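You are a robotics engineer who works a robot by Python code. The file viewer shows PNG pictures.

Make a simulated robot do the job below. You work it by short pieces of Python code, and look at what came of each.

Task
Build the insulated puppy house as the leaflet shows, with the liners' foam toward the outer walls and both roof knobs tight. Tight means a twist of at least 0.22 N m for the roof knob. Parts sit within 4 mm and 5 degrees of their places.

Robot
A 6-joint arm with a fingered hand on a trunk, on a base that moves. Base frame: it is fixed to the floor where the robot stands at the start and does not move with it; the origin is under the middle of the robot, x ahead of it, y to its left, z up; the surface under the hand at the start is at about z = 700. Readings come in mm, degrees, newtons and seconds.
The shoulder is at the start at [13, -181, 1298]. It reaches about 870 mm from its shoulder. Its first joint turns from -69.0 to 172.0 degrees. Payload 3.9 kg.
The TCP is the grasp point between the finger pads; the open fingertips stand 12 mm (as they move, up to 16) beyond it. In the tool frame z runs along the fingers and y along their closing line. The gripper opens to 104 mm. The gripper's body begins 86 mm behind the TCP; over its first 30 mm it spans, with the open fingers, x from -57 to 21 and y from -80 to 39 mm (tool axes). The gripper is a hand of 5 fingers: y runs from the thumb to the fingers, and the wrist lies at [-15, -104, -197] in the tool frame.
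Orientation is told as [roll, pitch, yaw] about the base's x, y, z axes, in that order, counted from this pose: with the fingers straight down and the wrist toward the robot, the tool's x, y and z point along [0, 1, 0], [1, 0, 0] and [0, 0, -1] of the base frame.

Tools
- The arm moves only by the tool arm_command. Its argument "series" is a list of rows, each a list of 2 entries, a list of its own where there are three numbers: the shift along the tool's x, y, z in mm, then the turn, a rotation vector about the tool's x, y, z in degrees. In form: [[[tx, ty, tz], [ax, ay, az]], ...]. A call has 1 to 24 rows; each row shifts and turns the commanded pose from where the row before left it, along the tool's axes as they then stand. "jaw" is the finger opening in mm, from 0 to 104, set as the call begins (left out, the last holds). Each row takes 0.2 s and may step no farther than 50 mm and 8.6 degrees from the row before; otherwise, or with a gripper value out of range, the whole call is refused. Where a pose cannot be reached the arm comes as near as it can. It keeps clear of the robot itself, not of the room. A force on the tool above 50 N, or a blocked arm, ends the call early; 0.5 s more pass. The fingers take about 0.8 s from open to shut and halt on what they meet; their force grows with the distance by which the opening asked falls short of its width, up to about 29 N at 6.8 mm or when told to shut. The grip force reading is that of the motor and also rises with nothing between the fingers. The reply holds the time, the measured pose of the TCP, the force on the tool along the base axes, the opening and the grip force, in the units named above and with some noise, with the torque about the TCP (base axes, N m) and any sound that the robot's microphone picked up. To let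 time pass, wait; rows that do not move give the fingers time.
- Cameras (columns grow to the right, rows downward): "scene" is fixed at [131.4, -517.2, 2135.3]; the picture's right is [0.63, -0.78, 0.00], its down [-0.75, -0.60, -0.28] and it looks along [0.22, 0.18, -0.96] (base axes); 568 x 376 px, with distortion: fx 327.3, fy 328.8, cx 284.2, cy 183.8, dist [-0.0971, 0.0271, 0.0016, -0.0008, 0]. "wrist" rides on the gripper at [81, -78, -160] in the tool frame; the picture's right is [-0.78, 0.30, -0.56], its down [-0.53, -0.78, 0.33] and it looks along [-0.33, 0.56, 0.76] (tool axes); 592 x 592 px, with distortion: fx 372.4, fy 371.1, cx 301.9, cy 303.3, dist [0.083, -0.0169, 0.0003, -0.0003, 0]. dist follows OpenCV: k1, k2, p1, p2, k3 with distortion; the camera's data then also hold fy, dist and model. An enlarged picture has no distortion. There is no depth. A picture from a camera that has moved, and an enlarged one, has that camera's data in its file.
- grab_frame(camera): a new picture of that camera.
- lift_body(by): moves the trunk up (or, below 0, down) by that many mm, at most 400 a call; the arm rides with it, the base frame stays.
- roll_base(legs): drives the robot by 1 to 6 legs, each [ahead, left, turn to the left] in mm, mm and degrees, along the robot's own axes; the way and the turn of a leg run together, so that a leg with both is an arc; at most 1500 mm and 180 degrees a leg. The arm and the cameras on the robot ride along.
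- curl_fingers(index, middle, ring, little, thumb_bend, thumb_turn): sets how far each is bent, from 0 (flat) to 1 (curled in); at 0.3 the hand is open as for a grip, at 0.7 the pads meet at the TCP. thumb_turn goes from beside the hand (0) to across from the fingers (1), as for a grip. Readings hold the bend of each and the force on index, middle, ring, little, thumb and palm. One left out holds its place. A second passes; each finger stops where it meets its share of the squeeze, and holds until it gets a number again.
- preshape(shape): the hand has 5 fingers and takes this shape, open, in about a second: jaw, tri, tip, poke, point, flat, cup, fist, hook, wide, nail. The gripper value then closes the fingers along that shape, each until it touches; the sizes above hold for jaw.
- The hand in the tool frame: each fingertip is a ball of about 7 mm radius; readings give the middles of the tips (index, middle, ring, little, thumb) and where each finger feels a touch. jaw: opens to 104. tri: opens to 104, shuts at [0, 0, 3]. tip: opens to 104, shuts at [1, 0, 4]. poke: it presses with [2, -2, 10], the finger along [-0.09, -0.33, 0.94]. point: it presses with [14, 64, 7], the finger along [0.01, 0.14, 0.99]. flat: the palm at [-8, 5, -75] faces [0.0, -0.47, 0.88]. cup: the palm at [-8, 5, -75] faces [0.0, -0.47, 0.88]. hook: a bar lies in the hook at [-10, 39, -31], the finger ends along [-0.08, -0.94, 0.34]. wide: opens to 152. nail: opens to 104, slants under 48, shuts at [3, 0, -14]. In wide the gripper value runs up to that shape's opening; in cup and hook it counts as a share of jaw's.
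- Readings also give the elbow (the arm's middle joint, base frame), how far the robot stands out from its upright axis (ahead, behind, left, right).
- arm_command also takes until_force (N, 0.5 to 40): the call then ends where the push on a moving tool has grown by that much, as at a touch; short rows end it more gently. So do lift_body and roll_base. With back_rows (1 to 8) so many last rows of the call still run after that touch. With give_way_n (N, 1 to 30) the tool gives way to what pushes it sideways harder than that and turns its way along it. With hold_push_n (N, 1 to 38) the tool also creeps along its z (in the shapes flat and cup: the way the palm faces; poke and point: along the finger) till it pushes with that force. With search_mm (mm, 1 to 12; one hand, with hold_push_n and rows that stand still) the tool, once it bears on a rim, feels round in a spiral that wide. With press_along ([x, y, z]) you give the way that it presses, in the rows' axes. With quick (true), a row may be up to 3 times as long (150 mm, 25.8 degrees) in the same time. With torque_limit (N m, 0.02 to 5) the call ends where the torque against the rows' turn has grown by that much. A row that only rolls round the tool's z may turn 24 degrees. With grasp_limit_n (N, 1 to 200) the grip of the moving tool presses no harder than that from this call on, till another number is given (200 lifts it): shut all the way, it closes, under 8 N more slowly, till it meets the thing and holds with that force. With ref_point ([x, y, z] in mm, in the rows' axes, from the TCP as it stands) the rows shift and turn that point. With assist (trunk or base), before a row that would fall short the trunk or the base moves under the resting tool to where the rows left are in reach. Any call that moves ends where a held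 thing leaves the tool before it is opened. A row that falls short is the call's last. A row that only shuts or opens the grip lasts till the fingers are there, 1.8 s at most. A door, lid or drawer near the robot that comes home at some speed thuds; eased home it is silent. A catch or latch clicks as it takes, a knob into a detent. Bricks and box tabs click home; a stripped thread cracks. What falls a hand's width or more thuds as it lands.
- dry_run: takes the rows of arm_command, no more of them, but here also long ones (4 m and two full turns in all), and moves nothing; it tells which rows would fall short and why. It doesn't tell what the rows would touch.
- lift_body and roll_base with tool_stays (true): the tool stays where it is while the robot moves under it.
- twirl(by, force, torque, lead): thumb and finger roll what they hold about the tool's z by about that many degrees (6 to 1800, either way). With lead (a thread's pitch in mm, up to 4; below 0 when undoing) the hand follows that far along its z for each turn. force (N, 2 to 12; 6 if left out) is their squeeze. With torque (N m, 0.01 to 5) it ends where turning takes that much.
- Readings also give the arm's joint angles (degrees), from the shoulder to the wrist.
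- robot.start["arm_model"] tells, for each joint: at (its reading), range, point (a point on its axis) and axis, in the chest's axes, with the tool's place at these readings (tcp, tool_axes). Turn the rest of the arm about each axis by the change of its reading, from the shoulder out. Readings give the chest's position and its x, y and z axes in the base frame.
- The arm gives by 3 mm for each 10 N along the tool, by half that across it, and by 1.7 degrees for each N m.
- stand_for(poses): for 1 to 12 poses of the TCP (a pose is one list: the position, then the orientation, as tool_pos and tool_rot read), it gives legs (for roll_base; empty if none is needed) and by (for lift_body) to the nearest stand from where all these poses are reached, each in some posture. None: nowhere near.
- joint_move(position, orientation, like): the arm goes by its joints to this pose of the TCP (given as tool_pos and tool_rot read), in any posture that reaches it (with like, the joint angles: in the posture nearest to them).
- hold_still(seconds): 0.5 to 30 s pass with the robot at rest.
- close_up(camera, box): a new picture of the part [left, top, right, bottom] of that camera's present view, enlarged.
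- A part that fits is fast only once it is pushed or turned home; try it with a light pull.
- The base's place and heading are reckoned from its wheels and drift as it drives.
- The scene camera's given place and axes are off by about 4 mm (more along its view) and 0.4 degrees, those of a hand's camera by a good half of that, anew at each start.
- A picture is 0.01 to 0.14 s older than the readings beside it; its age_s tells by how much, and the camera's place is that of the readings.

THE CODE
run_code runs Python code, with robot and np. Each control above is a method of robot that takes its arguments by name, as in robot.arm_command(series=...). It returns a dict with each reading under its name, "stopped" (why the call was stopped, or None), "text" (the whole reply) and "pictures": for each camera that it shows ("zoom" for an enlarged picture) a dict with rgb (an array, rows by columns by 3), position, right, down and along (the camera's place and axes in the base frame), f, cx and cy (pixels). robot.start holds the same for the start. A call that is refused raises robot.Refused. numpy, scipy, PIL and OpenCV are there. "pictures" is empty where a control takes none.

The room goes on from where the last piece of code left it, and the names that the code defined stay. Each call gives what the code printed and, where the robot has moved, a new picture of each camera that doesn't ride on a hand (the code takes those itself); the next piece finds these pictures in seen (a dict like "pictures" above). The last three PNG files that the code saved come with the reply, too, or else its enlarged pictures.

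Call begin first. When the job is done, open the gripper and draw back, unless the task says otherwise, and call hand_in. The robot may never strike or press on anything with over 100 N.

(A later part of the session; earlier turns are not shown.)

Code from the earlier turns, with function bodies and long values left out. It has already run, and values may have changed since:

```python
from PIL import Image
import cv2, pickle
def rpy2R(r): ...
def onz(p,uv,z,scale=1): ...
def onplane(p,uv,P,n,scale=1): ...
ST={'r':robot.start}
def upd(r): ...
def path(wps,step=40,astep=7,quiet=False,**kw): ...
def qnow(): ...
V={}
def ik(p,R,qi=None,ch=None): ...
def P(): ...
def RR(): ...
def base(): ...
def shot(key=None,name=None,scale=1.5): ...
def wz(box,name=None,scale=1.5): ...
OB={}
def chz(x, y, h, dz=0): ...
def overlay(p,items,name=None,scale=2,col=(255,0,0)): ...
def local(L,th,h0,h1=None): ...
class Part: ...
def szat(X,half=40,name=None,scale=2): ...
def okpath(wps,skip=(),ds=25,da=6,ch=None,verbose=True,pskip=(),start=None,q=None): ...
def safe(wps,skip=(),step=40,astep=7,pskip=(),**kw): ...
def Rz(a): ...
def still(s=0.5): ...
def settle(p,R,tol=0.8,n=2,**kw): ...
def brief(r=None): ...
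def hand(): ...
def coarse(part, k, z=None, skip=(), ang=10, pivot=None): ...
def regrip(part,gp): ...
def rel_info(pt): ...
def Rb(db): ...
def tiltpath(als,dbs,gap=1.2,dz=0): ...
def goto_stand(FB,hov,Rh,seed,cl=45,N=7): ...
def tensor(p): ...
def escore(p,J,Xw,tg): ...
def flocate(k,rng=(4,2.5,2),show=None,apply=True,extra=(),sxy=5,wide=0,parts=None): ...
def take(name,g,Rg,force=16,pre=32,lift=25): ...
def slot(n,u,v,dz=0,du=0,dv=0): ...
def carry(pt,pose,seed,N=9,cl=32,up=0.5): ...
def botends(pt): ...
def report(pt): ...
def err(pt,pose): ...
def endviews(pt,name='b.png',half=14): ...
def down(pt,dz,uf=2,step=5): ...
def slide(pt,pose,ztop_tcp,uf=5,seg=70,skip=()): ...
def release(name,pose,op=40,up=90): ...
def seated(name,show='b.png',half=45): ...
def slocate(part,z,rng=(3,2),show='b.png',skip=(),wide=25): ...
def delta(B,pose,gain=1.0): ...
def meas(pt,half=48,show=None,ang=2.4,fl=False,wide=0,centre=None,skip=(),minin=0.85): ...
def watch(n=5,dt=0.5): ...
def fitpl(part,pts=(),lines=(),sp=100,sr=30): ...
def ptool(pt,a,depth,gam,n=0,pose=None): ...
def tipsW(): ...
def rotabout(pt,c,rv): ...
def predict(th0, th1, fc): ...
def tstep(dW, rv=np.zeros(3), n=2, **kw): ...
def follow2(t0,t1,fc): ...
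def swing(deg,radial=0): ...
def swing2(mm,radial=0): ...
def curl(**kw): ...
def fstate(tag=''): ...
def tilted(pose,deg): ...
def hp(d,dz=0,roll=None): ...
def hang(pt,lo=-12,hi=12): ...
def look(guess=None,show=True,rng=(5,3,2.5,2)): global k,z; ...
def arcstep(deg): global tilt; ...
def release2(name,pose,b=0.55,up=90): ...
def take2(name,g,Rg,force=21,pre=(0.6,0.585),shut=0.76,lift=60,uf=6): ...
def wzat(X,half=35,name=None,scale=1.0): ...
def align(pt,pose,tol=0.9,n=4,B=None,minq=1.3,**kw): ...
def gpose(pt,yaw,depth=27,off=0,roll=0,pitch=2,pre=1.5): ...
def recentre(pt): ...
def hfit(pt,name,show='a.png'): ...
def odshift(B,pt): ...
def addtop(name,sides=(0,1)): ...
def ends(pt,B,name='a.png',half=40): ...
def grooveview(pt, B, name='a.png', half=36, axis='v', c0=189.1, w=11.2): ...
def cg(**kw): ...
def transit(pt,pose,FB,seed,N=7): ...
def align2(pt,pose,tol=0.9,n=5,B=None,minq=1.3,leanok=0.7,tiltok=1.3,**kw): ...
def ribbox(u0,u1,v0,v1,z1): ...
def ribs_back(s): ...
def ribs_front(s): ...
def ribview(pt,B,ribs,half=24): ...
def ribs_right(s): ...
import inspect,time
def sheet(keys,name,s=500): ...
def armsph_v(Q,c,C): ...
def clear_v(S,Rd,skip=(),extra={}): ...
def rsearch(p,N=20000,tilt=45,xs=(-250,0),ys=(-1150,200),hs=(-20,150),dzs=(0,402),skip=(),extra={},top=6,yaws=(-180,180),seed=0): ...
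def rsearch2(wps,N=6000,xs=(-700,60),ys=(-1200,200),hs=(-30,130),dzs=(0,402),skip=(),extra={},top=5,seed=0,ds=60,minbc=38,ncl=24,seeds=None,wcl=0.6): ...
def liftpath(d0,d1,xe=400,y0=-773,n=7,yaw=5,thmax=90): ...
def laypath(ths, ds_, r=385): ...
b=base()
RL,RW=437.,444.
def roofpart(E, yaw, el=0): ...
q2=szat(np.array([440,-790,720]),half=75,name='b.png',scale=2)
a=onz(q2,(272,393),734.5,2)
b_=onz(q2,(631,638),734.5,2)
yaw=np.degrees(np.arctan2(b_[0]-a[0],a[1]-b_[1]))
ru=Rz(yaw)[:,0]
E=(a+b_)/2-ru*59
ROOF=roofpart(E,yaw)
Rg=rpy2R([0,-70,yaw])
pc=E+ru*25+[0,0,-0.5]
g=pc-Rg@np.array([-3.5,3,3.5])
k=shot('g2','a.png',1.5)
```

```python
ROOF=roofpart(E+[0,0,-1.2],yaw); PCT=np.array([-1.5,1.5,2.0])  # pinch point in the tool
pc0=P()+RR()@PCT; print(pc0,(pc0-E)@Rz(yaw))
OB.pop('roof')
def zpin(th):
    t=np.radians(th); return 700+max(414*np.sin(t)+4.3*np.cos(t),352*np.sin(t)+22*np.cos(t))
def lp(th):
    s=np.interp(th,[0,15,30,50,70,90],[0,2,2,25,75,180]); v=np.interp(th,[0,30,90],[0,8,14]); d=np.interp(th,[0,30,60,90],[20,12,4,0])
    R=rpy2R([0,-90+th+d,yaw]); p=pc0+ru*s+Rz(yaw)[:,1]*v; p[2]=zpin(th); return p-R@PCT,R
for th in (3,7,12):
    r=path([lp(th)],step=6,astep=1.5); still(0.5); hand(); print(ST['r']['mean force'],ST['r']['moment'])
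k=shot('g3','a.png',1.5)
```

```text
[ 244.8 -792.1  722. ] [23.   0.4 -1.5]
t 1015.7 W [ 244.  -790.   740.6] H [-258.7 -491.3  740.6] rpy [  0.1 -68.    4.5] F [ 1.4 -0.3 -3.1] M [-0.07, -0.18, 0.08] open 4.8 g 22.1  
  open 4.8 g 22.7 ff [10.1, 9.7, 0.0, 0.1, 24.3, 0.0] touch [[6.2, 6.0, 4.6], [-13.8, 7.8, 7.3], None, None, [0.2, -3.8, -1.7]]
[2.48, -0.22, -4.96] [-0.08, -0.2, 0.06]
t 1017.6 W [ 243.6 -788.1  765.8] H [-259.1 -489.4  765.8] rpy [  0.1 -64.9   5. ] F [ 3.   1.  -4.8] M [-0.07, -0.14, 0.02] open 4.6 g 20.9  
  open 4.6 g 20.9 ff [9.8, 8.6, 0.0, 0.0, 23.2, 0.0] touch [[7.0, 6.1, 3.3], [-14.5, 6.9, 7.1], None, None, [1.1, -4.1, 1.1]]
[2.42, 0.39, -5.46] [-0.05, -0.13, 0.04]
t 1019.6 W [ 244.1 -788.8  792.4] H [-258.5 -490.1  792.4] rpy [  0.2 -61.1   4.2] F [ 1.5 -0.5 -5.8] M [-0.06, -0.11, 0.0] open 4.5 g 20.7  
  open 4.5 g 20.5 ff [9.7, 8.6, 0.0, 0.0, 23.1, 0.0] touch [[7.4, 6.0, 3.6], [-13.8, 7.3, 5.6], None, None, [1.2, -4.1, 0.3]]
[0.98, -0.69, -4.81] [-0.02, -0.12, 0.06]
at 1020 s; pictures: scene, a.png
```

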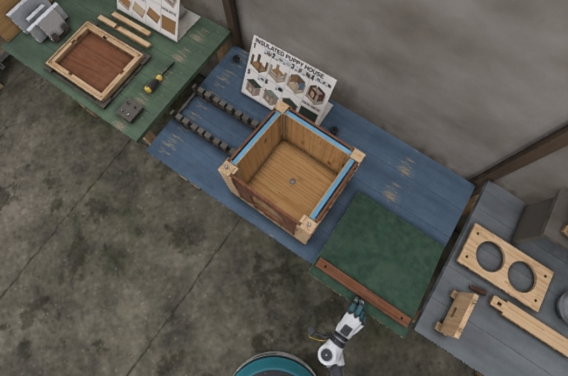

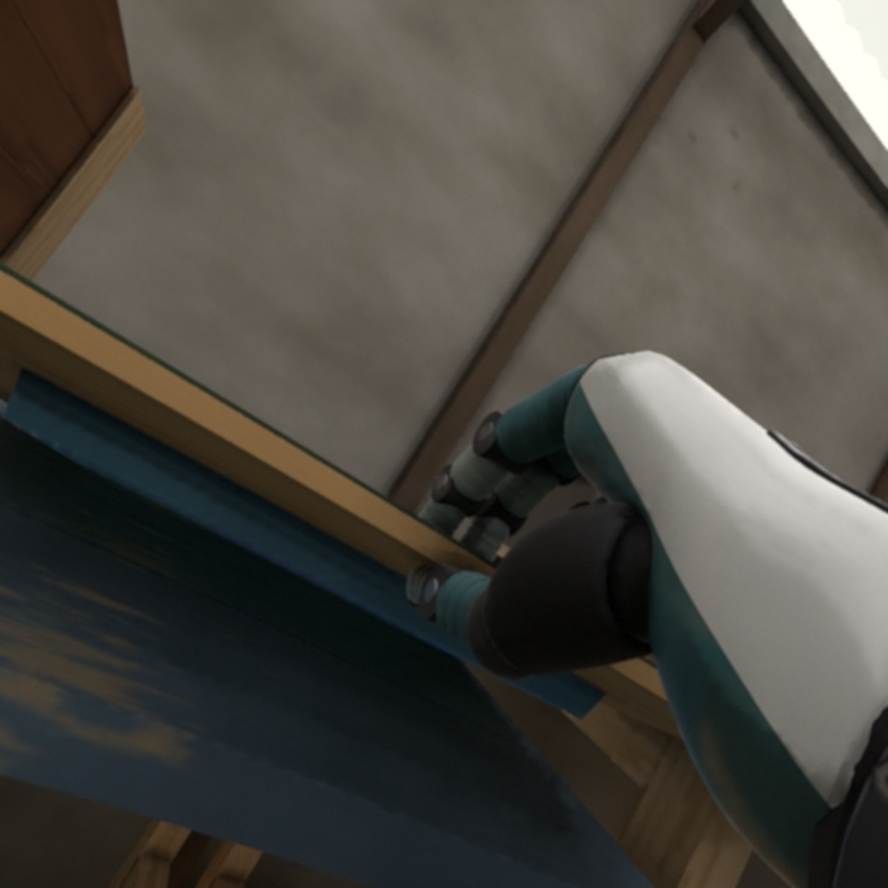

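```python
w=[lp(t) for t in (16,20,24,28)]
assert okpath(w)
path(w,step=10,astep=2); still(0.4); hand(); print(ST['r']['mean force'],qnow())
b=base()
for dz in (100,50,0):
    ch=chz(*b,dz); q0,e=ik(*lp(28),qnow(),ch); print(dz,q0,e); okpath([lp(t) for t in (36,44,52,60,70,80,90)]+[(lp(90)[0]+[0,0,40],lp(90)[1])],ch=ch,start=lp(28),q=q0)
k=shot('g4','a.png',1.5)
```

```text
check: margin 39 err 0 sig 116 dq 6 arm 106 table 29  q [ 10.  23. 105. -50. -55.  67.]
t 1023.0 W [ 242.  -781.8  899.2] H [-260.2 -483.   899.2] rpy [  0.2 -49.    4.7] F [ 0.4  0.6 -5.5] M [-0.03, -0.08, 0.05] open 4.5 g 19.9  
Traceback (most recent call last):
  File "code254", line 3, in <module>
    path(w,step=10,astep=2); still(0.4); hand(); print(ST['r']['mean force'],qnow())
                             ~~~~~^^^^^
  File "code70", line 2, in still
    def still(s=0.5): return upd(robot.hold_still(seconds=s))
                                 ~~~~~~~~~~~~~~~~^^^^^^^^^^^
Refused: 0.4 is not a number from 0.5 to 30
at 1023 s; pictures: scene
```

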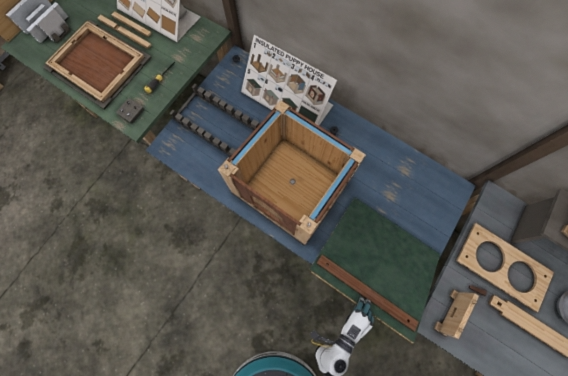

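```python
hand(); print(qnow())
b=base()
for dz in (100,50,0):
    ch=chz(*b,dz); q0,e=ik(*lp(28),qnow(),ch); print(dz,q0,e); okpath([lp(t) for t in (36,44,52,60,70,80,90)]+[(lp(90)[0]+[0,0,40],lp(90)[1])],ch=ch,start=lp(28),q=q0)
k=shot('g4','a.png',1.5)
q2=szat(np.array([440,-790,780]),half=75,name='b.png',scale=2)
```

```text
open 4.5 g 19.9 ff [9.0, 8.6, 0.0, 0.0, 23.1, 0.1] touch [[7.3, 5.2, 3.4], [-13.1, 6.4, 5.1], None, None, [0.0, -4.8, 1.5]]
[ 10.1  21.7 105.6 -49.5 -55.3  65.5]
100 [  4.7  17.9  82.  -72.2 -43.5  93.7] 0.01143343084505838
  check: margin 8 err 39 sig 2 dq 24 arm 204 table 29  q [ 95.  25.  10. -14. -68.  20.]
50 [  5.4  16.8  69.7 -84.1 -41.  108.2] 0.00011879003533450991
  check: margin 0 err 66 sig 12 dq 30 arm 204 table 29  q [ 97.  24.   2. -16. -55.  24.]
0 [  7.5  16.2  57.6 -96.2 -40.7 122.9] 0.0023323069022458246
  check: margin 5 err 43 sig 1 dq 23 arm 204 table 29  q [ 85.  24.   7. -11. -58.  23.]
at 1023 s; pictures: a.png, b.png
```

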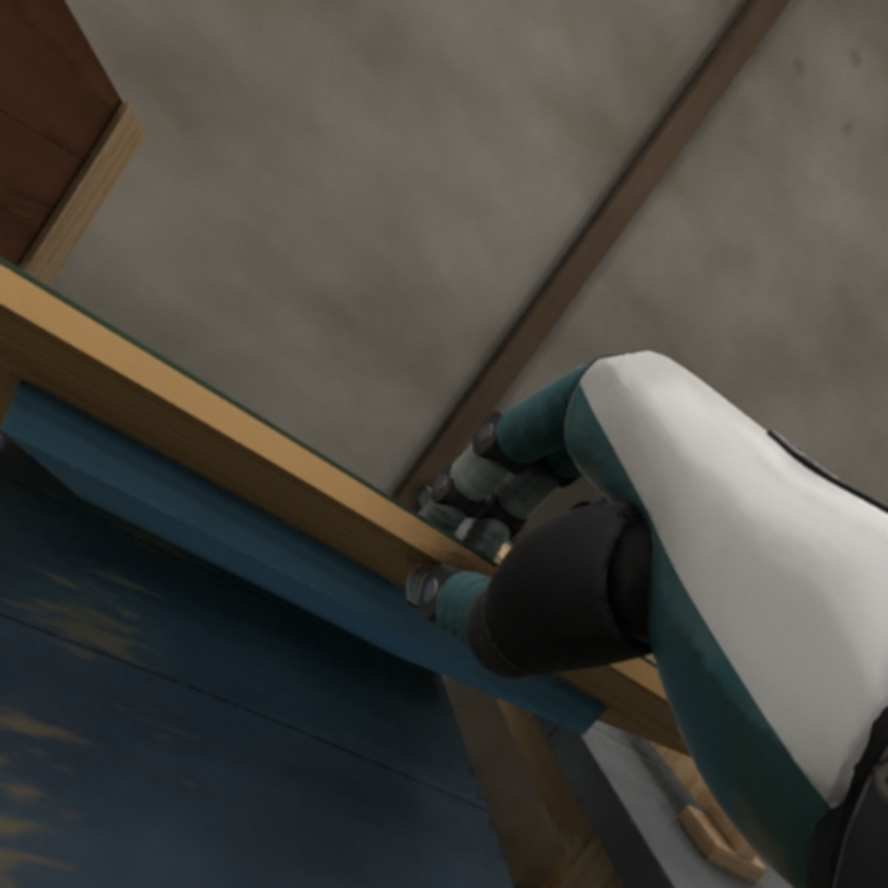

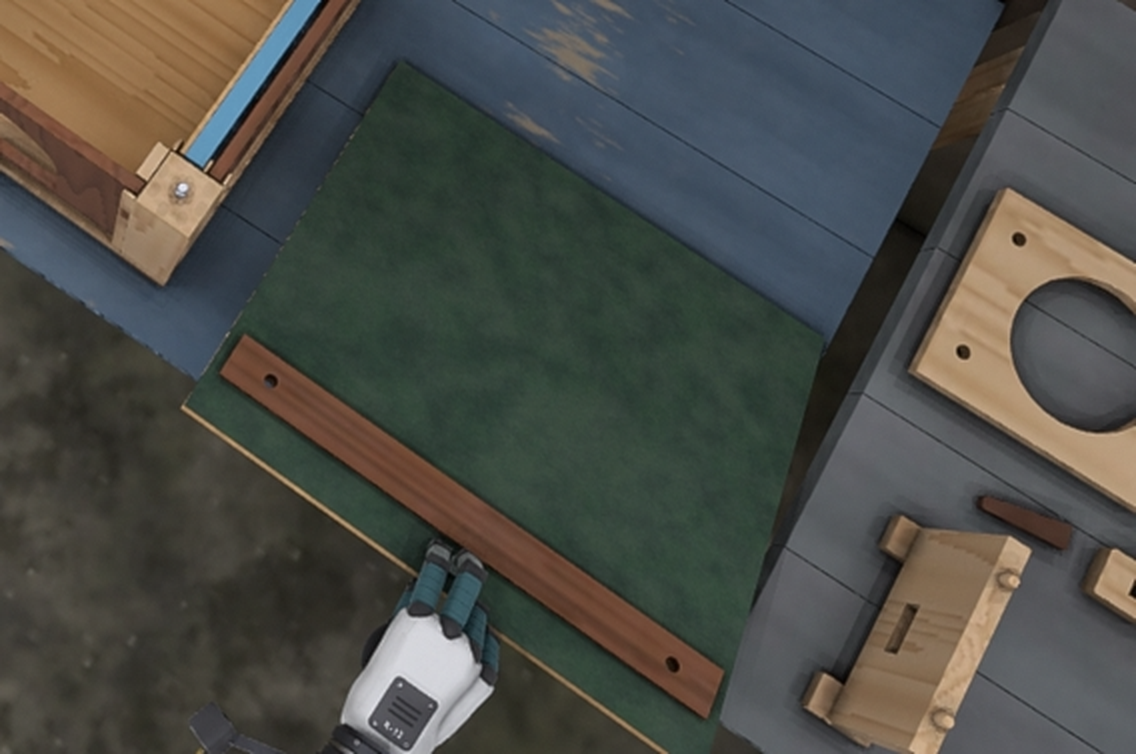

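```python
r=upd(robot.lift_body(by=200,tool_stays=True)); brief(); hand(); print(qnow(),r['trunk travel left (down, up)'])
w=[lp(t) for t in (32,36,40,44,48,52)]
assert okpath(w)
path(w,step=10,astep=2); still(0.5); hand(); print(ST['r']['mean force'],qnow())
k=shot('g5','a.png',1.5)
def lp2(th,se=150):
    s=np.interp(th,[0,15,30,50,70,90],[0,2,2,25,60,se]); v=np.interp(th,[0,30,90],[0,8,14]); d=np.interp(th,[0,30,60,90],[20,12,4,0])
    R=rpy2R([0,-90+th+d,yaw]); p=pc0+ru*s+Rz(yaw)[:,1]*v; p[2]=zpin(th); return p-R@PCT,R
b=base()
for dx in (0,50,100,150):
    ch=chz(b[0]+dx,b[1],b[2],10); q0,e=ik(*lp(52),qnow(),ch); print(dx,q0,e); okpath([lp2(t) for t in (60,70,80,90)]+[(lp2(90)[0]+[0,0,60],lp2(90)[1])],ch=ch,start=lp(52),q=q0)
```

```text
t 1026.5 W [ 241.8 -782.2  899.2] H [-260.5 -483.4  899.2] rpy [  0.1 -49.    4.7] F [-0.5 -0.9 -6.3] M [-0.05, -0.08, 0.0] open 3.8 g 21.0  
  open 3.8 g 21.0 ff [9.1, 8.9, 0.0, 0.0, 23.4, 0.1] touch [[7.7, 5.8, 3.8], [-13.2, 6.0, 5.0], None, None, [1.7, -4.3, 2.5]]
[  6.9  16.3  61.3 -92.5 -40.2 118. ] [-444.0, 13.0]
  check: margin 40 err 0 sig 91 dq 13 arm 206 table 29  q [ 15.  20.  89. -33. -57.  56.]
t 1030.8 W [ 271.6 -780.2 1029.6] H [-230.6 -483.  1029.6] rpy [  0.  -31.9   4.4] F [-0.4 -0.2 -6.5] M [-0.05, 0.01, 0.01] open 3.7 g 19.6  
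  open 3.7 g 19.8 ff [9.6, 8.3, 0.0, 0.0, 21.8, 0.0] touch [[6.3, 4.8, 2.0], [-12.0, 5.2, 1.9], None, None, [1.6, -4.3, 2.5]]
[0.58, -0.14, -7.11] [ 15.3  19.7  89.3 -33.2 -57.5  55.6]
0 [ 14.9  19.5  88.8 -33.4 -56.7  56.2] 5.061839593924791e-05
  check: margin 29 err 0 sig 44 dq 23 arm 273 postFR 27  q [ 75.  25.  31.  -8. -73.  24.]
50 [  9.4  15.2  98.1 -37.  -60.8  54.8] 4.4751321467330165e-05
  check: margin 26 err 0 sig 96 dq 13 arm 273 postFR 27  q [ 61.  25.  59.  -4. -89.  26.]
100 [  4.4   9.1 105.9 -42.1 -62.9  52.4] 0.005124551738746946
  check: margin 16 err 0 sig 122 dq 10 arm 273 postFR 27  q [ 52.  24.  77.  -3. -99.  29.]
150 [ -0.2   0.9 112.3 -48.5 -62.5  49.2] 3.78543629811528e-05
  check: margin 8 err 0 sig 137 dq 8 arm 273 postFR 27  q [  46.   22.   90.   -4. -107.   31.]
at 1031 s; pictures: scene, a.png
```

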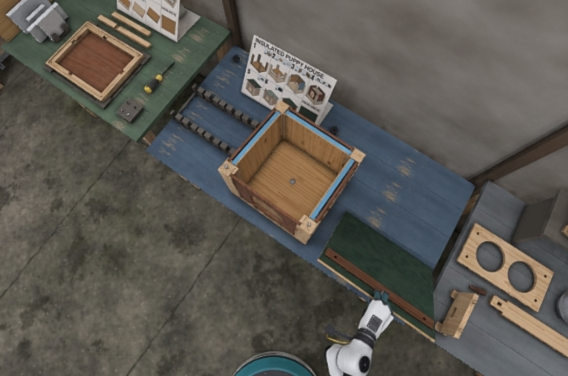

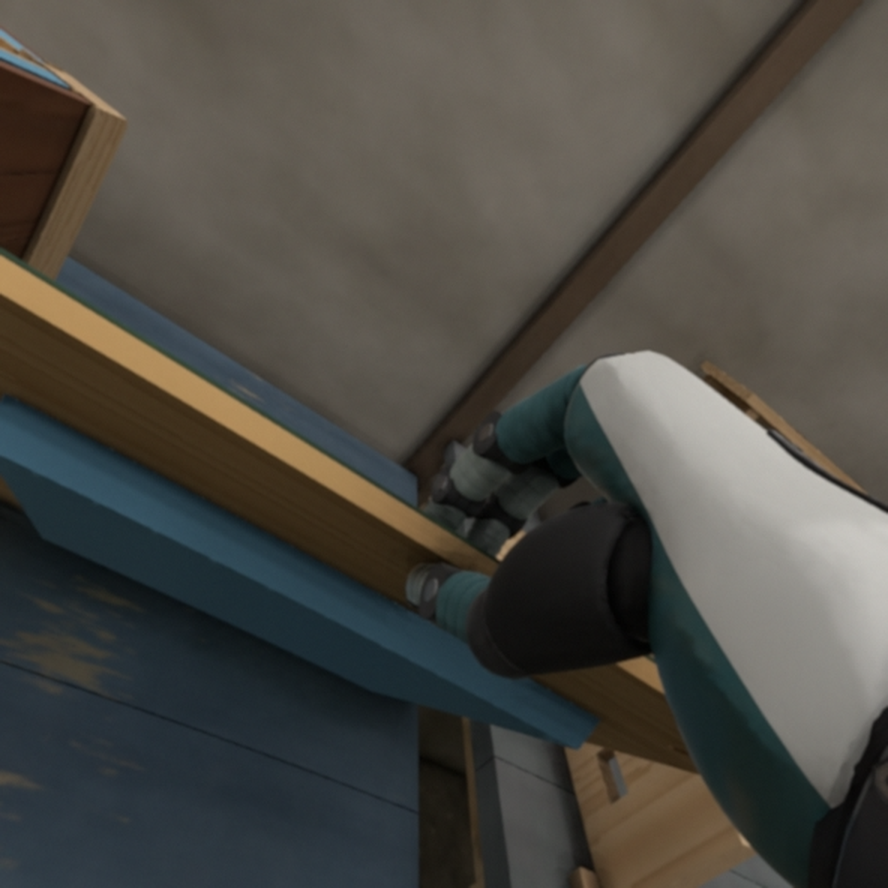

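```python
path([lp2(t) for t in (56,60,65,70,75)],step=10,astep=2); still(0.5); hand(); print(ST['r']['mean force'],qnow())
k=shot('g6','a.png',1.5)
path([lp2(t) for t in (80,84,87,90)],step=8,astep=2); still(0.5); hand(); print(ST['r']['mean force'],qnow())
tstep([0,0,8],n=4); still(1.0); hand(); print(ST['r']['mean force'],ST['r']['moment'])
k=shot('g7','b.png',1.5)
still(3.0); hand(); print(ST['r']['mean force'],ST['r']['moment'])
k=shot('g8','c.png',1.5)
```

```text
t 1034.3 W [ 324.2 -769.4 1102.5] H [-177.5 -475.2 1102.5] rpy [  0.3 -13.1   4.5] F [ 0.3 -0.6 -8. ] M [0.01, 0.01, -0.01] open 3.8 g 20.2  
  open 3.8 g 20.4 ff [10.7, 8.3, 0.0, 0.0, 21.1, 0.0] touch [[6.3, 6.1, 2.4], [-10.5, 5.1, 1.1], None, None, [1.5, -4.1, 2.3]]
[0.4, -0.27, -8.24] [ 38.9  24.9  78.9  -8.9 -77.9  36. ]
t 1037.2 W [ 394.8 -767.4 1120.2] H [-106.9 -477.  1120.2] rpy [-0.1  0.1  4.4] F [-0.3 -4.5 -1.1] M [-0.02, -0.06, 0.03] open 3.8 g 21.7  
  open 3.8 g 22.0 ff [11.7, 9.6, 0.1, 0.0, 22.2, 0.0] touch [[6.8, 6.4, 2.5], [-12.6, 4.9, 1.5], None, None, [0.7, -3.3, 2.2]]
[-0.17, -3.57, -0.57] [ 70.7  24.8  30.   -7.5 -68.3  25.6]
  H [-107.6 -475.1 1122.5] F(H) [  0.3   0.2 -10.7] ff [10.7, 8.2, 0.0, 0.1, 20.4, 0.0] 
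  open 4.4 g 19.8 ff [10.9, 8.7, 0.0, 0.0, 20.2, 0.0] touch [[7.3, 6.2, 2.9], [-10.8, 5.2, 0.3], None, None, [0.5, -3.7, 2.0]]
[0.24, 0.15, -10.58] [0.0, -0.02, 0.03]
  open 4.4 g 20.3 ff [10.8, 8.6, 0.1, 0.1, 20.2, 0.1] touch [[6.7, 6.7, 3.0], [-10.9, 5.3, 0.5], None, None, [1.2, -3.7, 2.5]]
[0.26, 0.09, -10.21] [-0.01, 0.0, 0.05]
at 1043 s; pictures: scene, a.png, b.png, c.png
```

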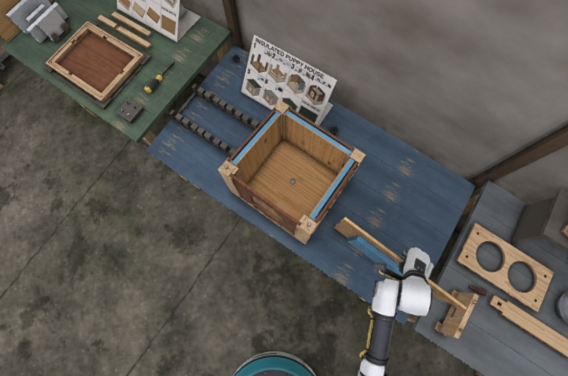

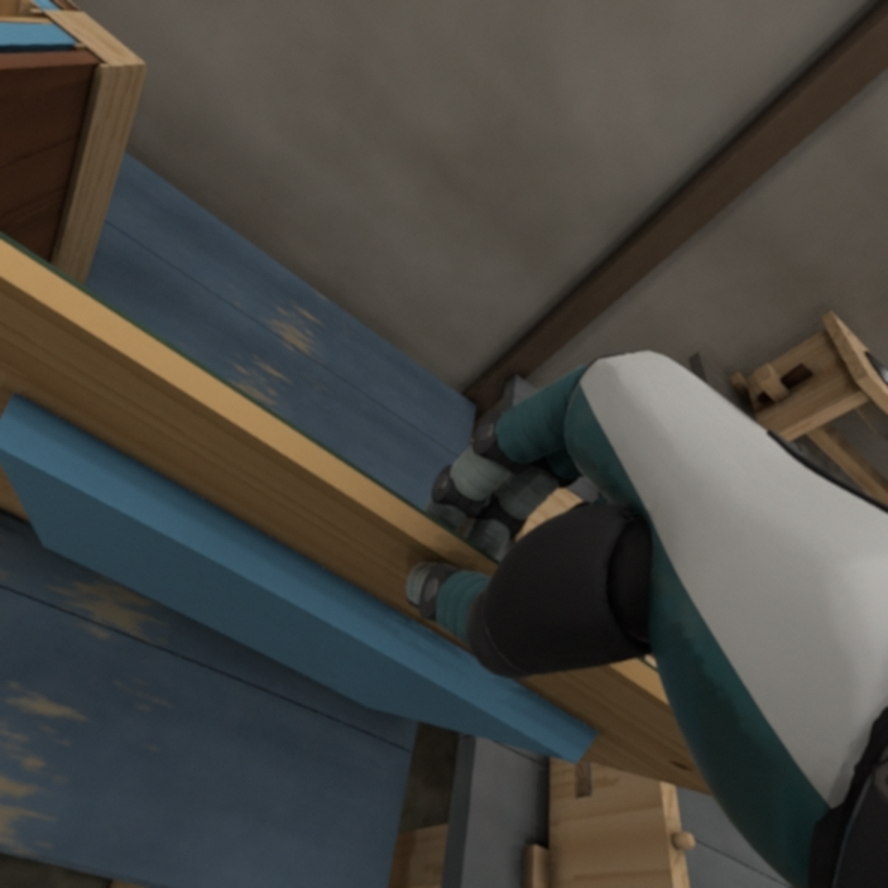

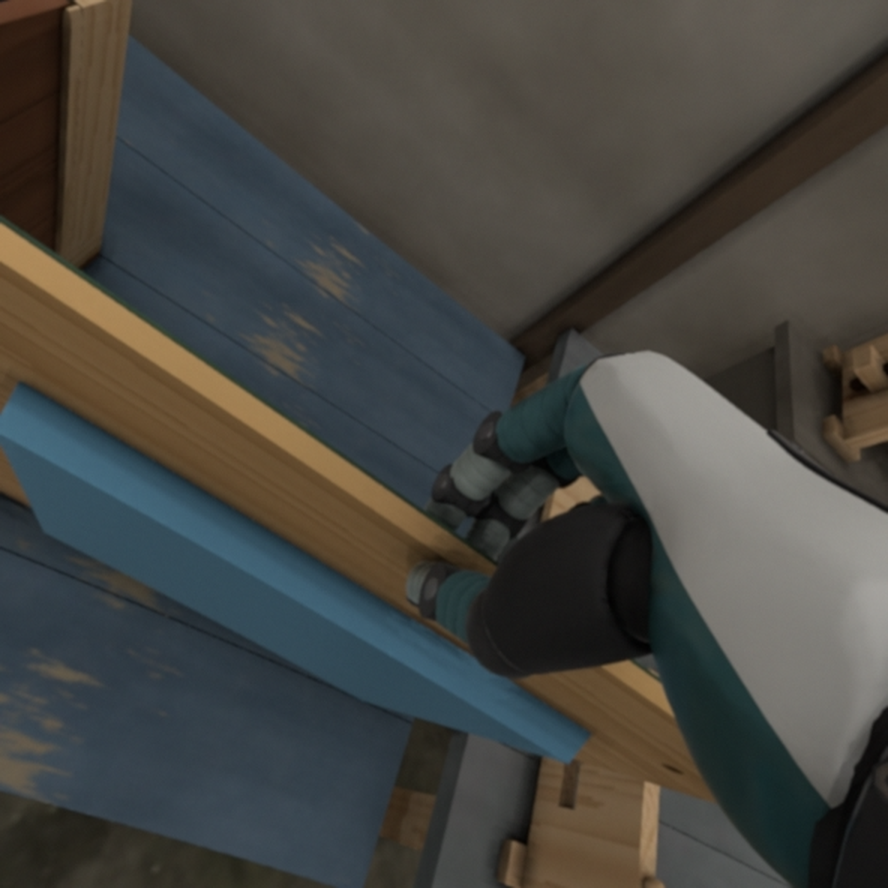

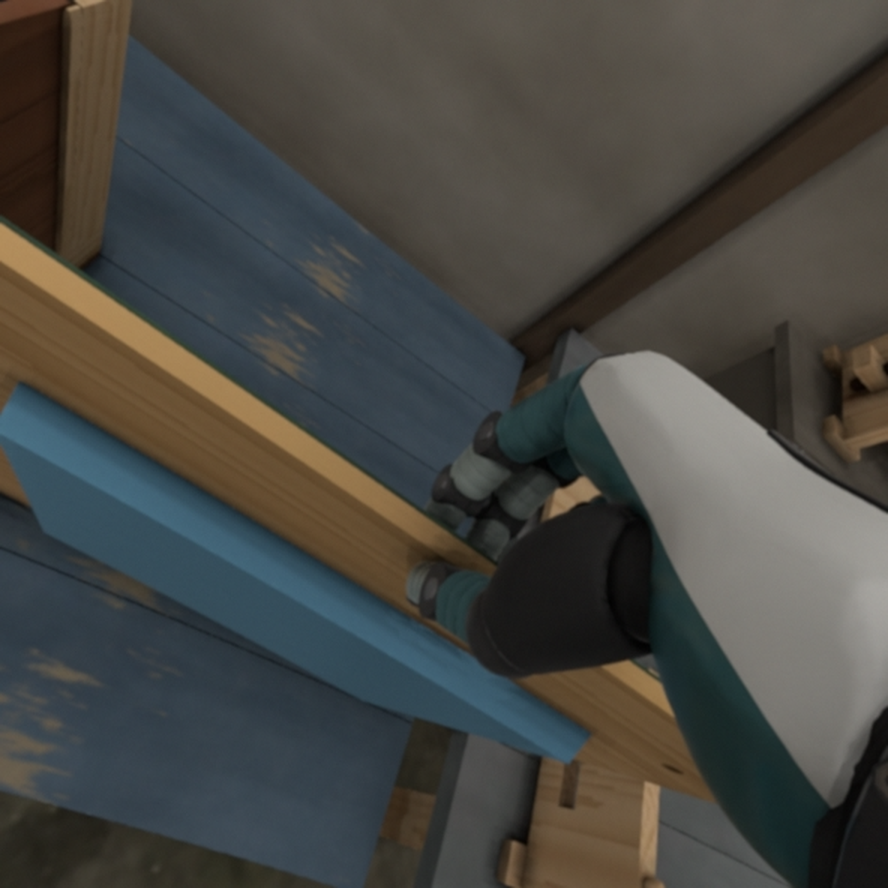

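```python
pc=P()+RR()@PCT
ROOF=roofpart(pc+[0,0,23],yaw-3,90); ROOF.loc=local(RW,8.5,RL)
ST['k']=k; 
qa=szat(np.array([390,-640,1000]),half=36,name=None); overlay(qa,[ROOF.c()],'a.png',2)
qb=szat(np.array([410,-960,1100]),half=32,name=None); overlay(qb,[ROOF.c()],'b.png',2)
overlay(k,[ROOF.c()],'c.png',1.5)
```

```text
at 1043 s; pictures: a.png, b.png, c.png
```

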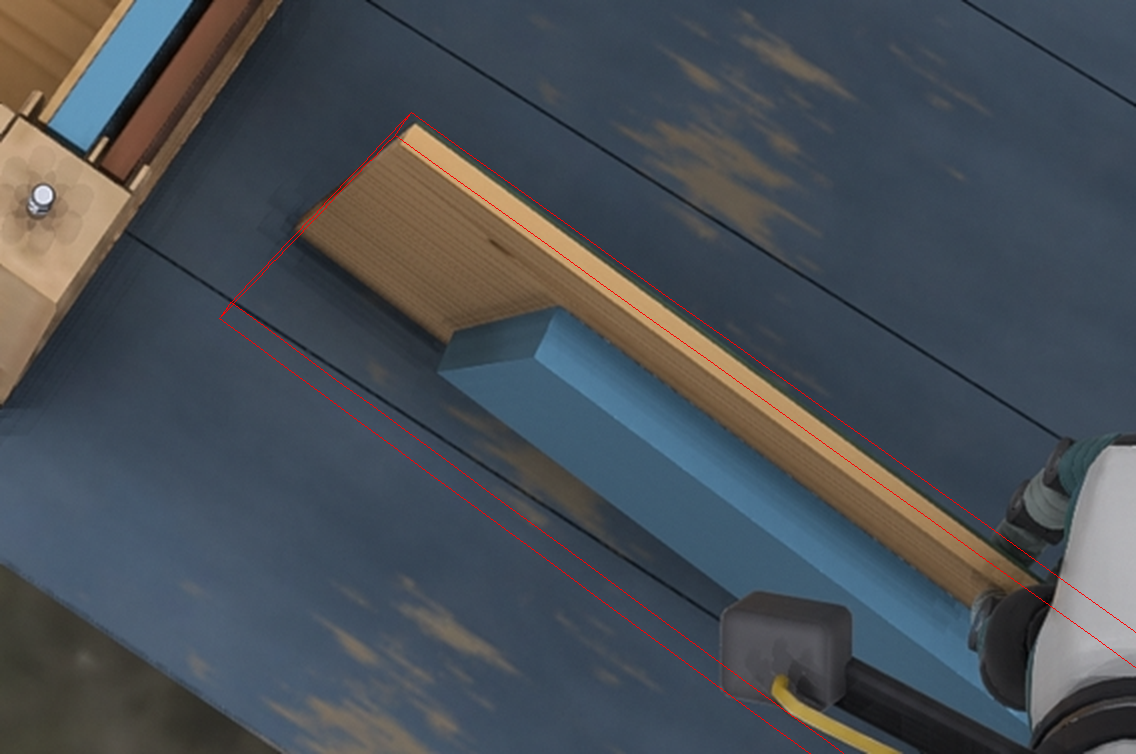

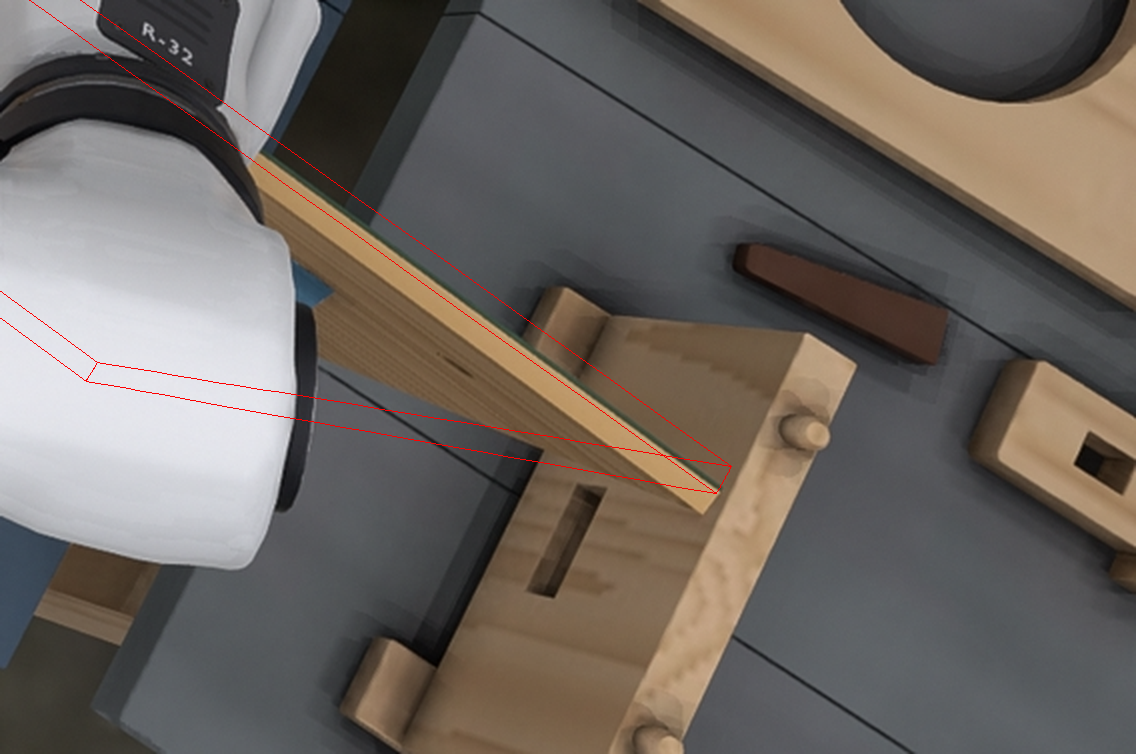

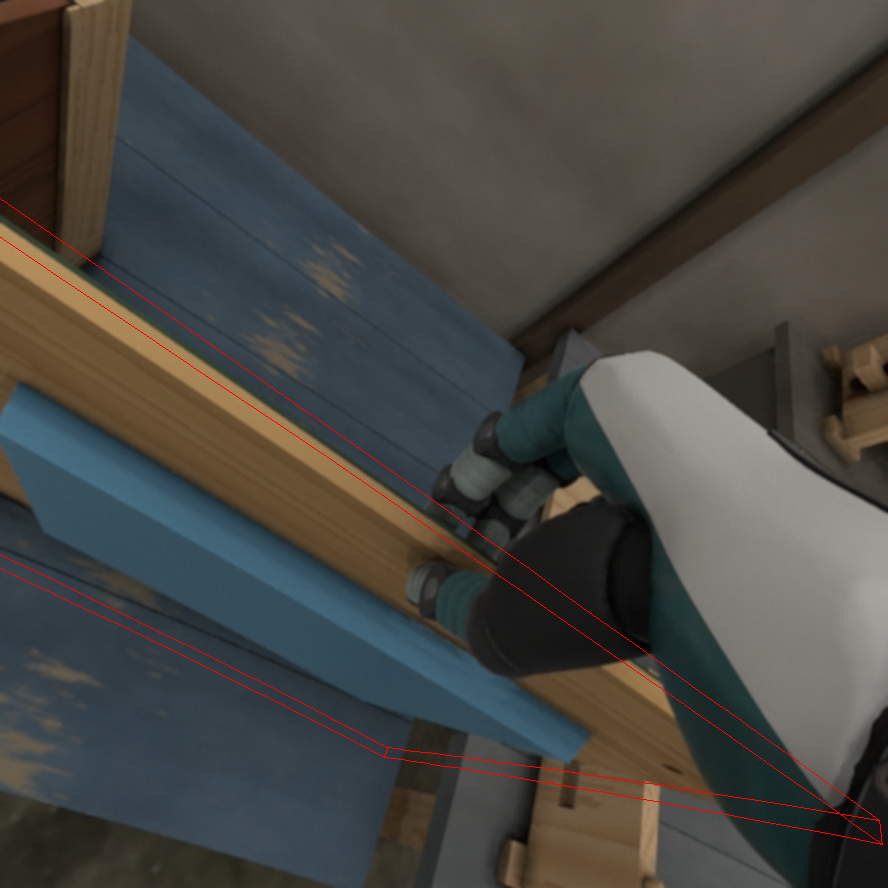

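```python
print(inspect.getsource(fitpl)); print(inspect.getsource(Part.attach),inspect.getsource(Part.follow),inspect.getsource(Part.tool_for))
for z in (700,710,730): print(onz(qa,(296,229),z,2))
print(P(),ST['r']['moment'])
```

```text
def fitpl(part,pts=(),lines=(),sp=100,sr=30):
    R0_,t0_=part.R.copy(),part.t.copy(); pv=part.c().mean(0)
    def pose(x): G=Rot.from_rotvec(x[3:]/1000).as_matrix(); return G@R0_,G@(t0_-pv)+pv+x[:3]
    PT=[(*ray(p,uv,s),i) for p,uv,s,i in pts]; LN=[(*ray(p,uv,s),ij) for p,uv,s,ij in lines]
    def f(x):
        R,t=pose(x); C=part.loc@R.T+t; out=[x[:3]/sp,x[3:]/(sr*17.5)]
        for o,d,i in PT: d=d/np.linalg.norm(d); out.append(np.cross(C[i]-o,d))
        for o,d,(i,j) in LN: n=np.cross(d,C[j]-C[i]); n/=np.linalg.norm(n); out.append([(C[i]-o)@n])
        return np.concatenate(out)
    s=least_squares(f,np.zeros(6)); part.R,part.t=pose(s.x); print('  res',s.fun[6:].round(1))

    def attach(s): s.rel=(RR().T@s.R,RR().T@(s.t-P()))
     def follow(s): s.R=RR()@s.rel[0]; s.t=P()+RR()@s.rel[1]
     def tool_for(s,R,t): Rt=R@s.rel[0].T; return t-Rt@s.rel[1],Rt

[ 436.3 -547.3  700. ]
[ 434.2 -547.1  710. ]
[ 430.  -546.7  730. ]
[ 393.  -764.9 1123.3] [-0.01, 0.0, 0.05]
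at 1043 s; pictures: none, as the robot has not moved
```

```python
fitpl(ROOF,pts=[(qa,(402,139),2,1),(qa,(416,123),2,3),(qa,(296,229),2,0),(qb,(702,513),2,5),(qb,(718,494),2,7)],lines=[(k,(0,262),1.5,(1,5)),(k,(420,548),1.5,(1,5)),(k,(0,222),1.5,(3,7)),(k,(420,512),1.5,(3,7)),(qa,(440,343),2,(0,4)),(k,(10,494),1.5,(0,4))])
print(ROOF.c()); 
def rinfo(pt=None):
    pt=pt or ROOF; R=pt.R; yw=np.degrees(np.arctan2(R[0,0],-R[1,0])); tl=np.degrees(np.arcsin(R[2,0])); el=np.degrees(np.arctan2(R[2,2],-R[:2,2]@Rz(yw)[:2,0]))
    pl=R.T@(P()+RR()@PCT-pt.t); print('  roof yaw %.1f (house 3.1) side tilt(right up) %.1f elev %.1f'%(yw,tl,el),'pinch local a %.1f n %.1f depth %.1f'%(pl[0],pl[1],RL-pl[2]))
rinfo()
overlay(qa,[ROOF.c()],'a.png',2); overlay(k,[ROOF.c()],'c.png',1.5)
n=ROOF.R[:,1]; u0=ROOF.t-n*4.25
def loc(p,uv,s,off=0): X=onplane(p,uv,u0-n*off,n,s); l=ROOF.R.T@(X-ROOF.t); return np.array([l[0],RL-l[2]])
print('plug root',loc(k,(19,382),1.5),loc(k,(590,734),1.5),loc(qa,(557,305),2),loc(qa,(455,331),2),'holes',loc(k,(673,768),1.5),loc(qa,(497,244),2),loc(qb,(457,367),2))
for t in (15,18,20): print(t,loc(k,(-2,432),1.5,t),loc(k,(567,763),1.5,t),loc(k,(45,533),1.5,t),loc(qa,(534,358),2,t),loc(qa,(438,373),2,t))
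```

```text
res [ 0.5 -1.4  0.2 -0.   0.7 -0.   0.2 -0.2  0.1 -0.1 -1.1  0.5 -0.6  0.6 -0.4 -0.3 -0.9 -0.5  0.4 -1.7  1.5]
[[ 435.8 -547.5  701.3]
 [ 385.3 -547.5 1135.4]
 [ 444.2 -547.4  702.3]
 [ 393.7 -547.4 1136.4]
 [ 441.6 -991.5  702. ]
 [ 391.  -991.5 1136.1]
 [ 450.  -991.4  703. ]
 [ 399.5 -991.4 1137.1]]
  roof yaw 0.7 (house 3.1) side tilt(right up) 0.1 elev 83.4 pinch local a -3.2 n 0.6 depth 15.1
plug root [-150.7   90.8] [142.4  81.5] [-149.    91.5] [-148.9  371.7] holes [164.2  48.8] [-178.    56.6] [174.   52.7]
15 [-148.6  110.7] [146.7  96.6] [-149.8  401.5] [-142.   123.2] [-141.8  405.4]
18 [-143.9   92.5] [131.3  79.3] [-145.1  363.5] [-144.8   93.9] [-144.7  368.9]
20 [-140.8   80.4] [120.9  67.9] [-141.9  338.1] [-146.7   74.4] [-146.6  344.6]
at 1043 s; pictures: a.png, c.png
```

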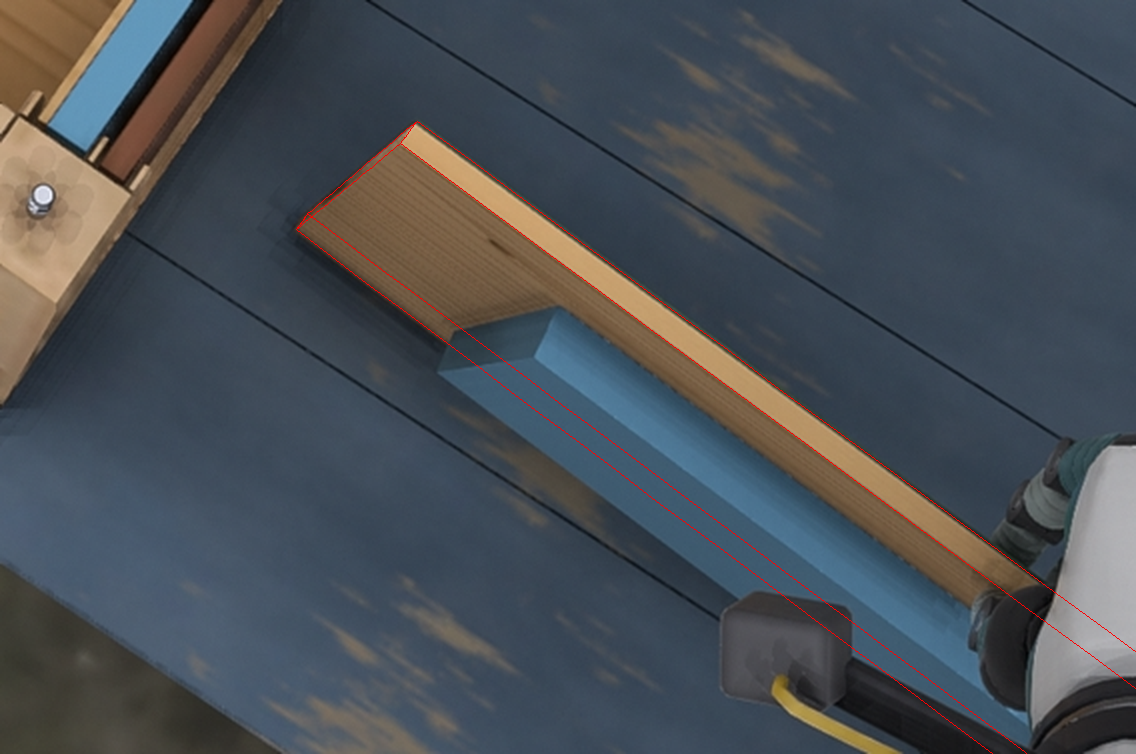

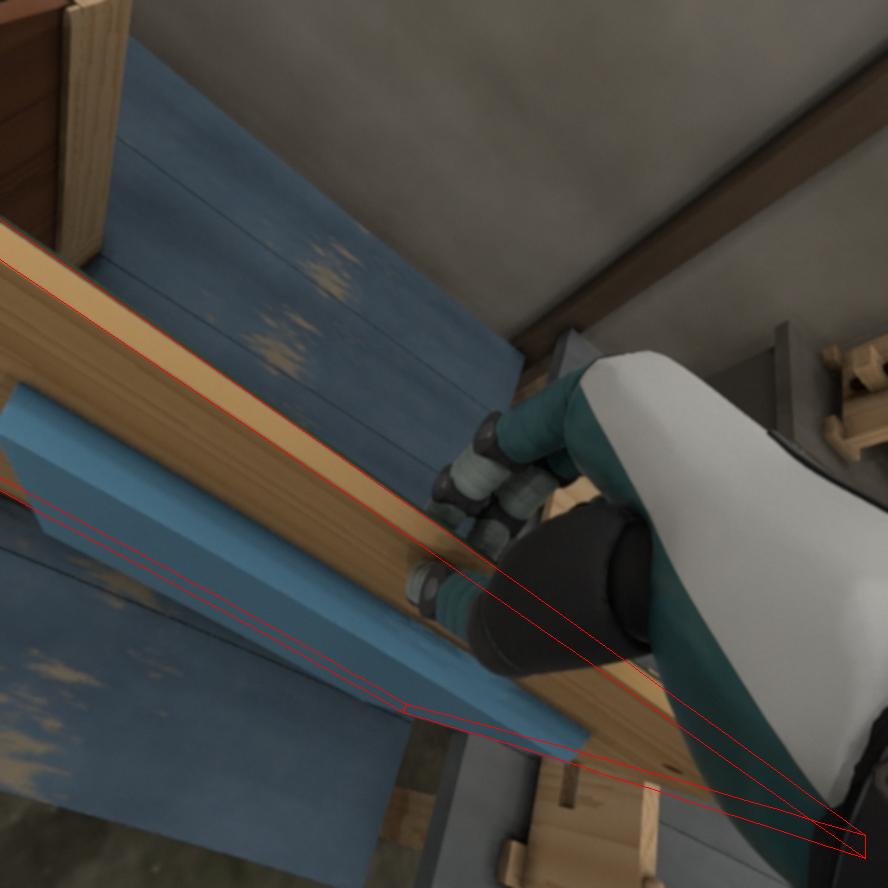

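```python
ims=[Image.fromarray(V[n]['rgb'][310:430,240:360]).resize((480,480),Image.BICUBIC) for n in ('g2','g3','g4','g5','g6','g8')]
W=Image.new('RGB',(1440,960))
for i,im in enumerate(ims): W.paste(im.point(lambda v:min(255,int(255*(v/255)**0.6))),(480*(i%3),480*(i//3)))
W.save('a.png')
a=cv2.cvtColor(V['g7']['rgb'],cv2.COLOR_RGB2GRAY).astype(np.float32);b=cv2.cvtColor(V['g8']['rgb'],cv2.COLOR_RGB2GRAY).astype(np.float32)
print(cv2.phaseCorrelate(a[230:380,0:150],b[230:380,0:150]),cv2.phaseCorrelate(a[450:560,350:460],b[450:560,350:460]))
z=wz([230,310,350,430],'b.png',1.5)
```

```text
((-0.02106450525715786, 0.0010044301209291007), 0.9993655162387424) ((0.07126212214075878, 0.041205456399346474), 0.9923745889133877)
at 1043 s; pictures: a.png, b.png
```

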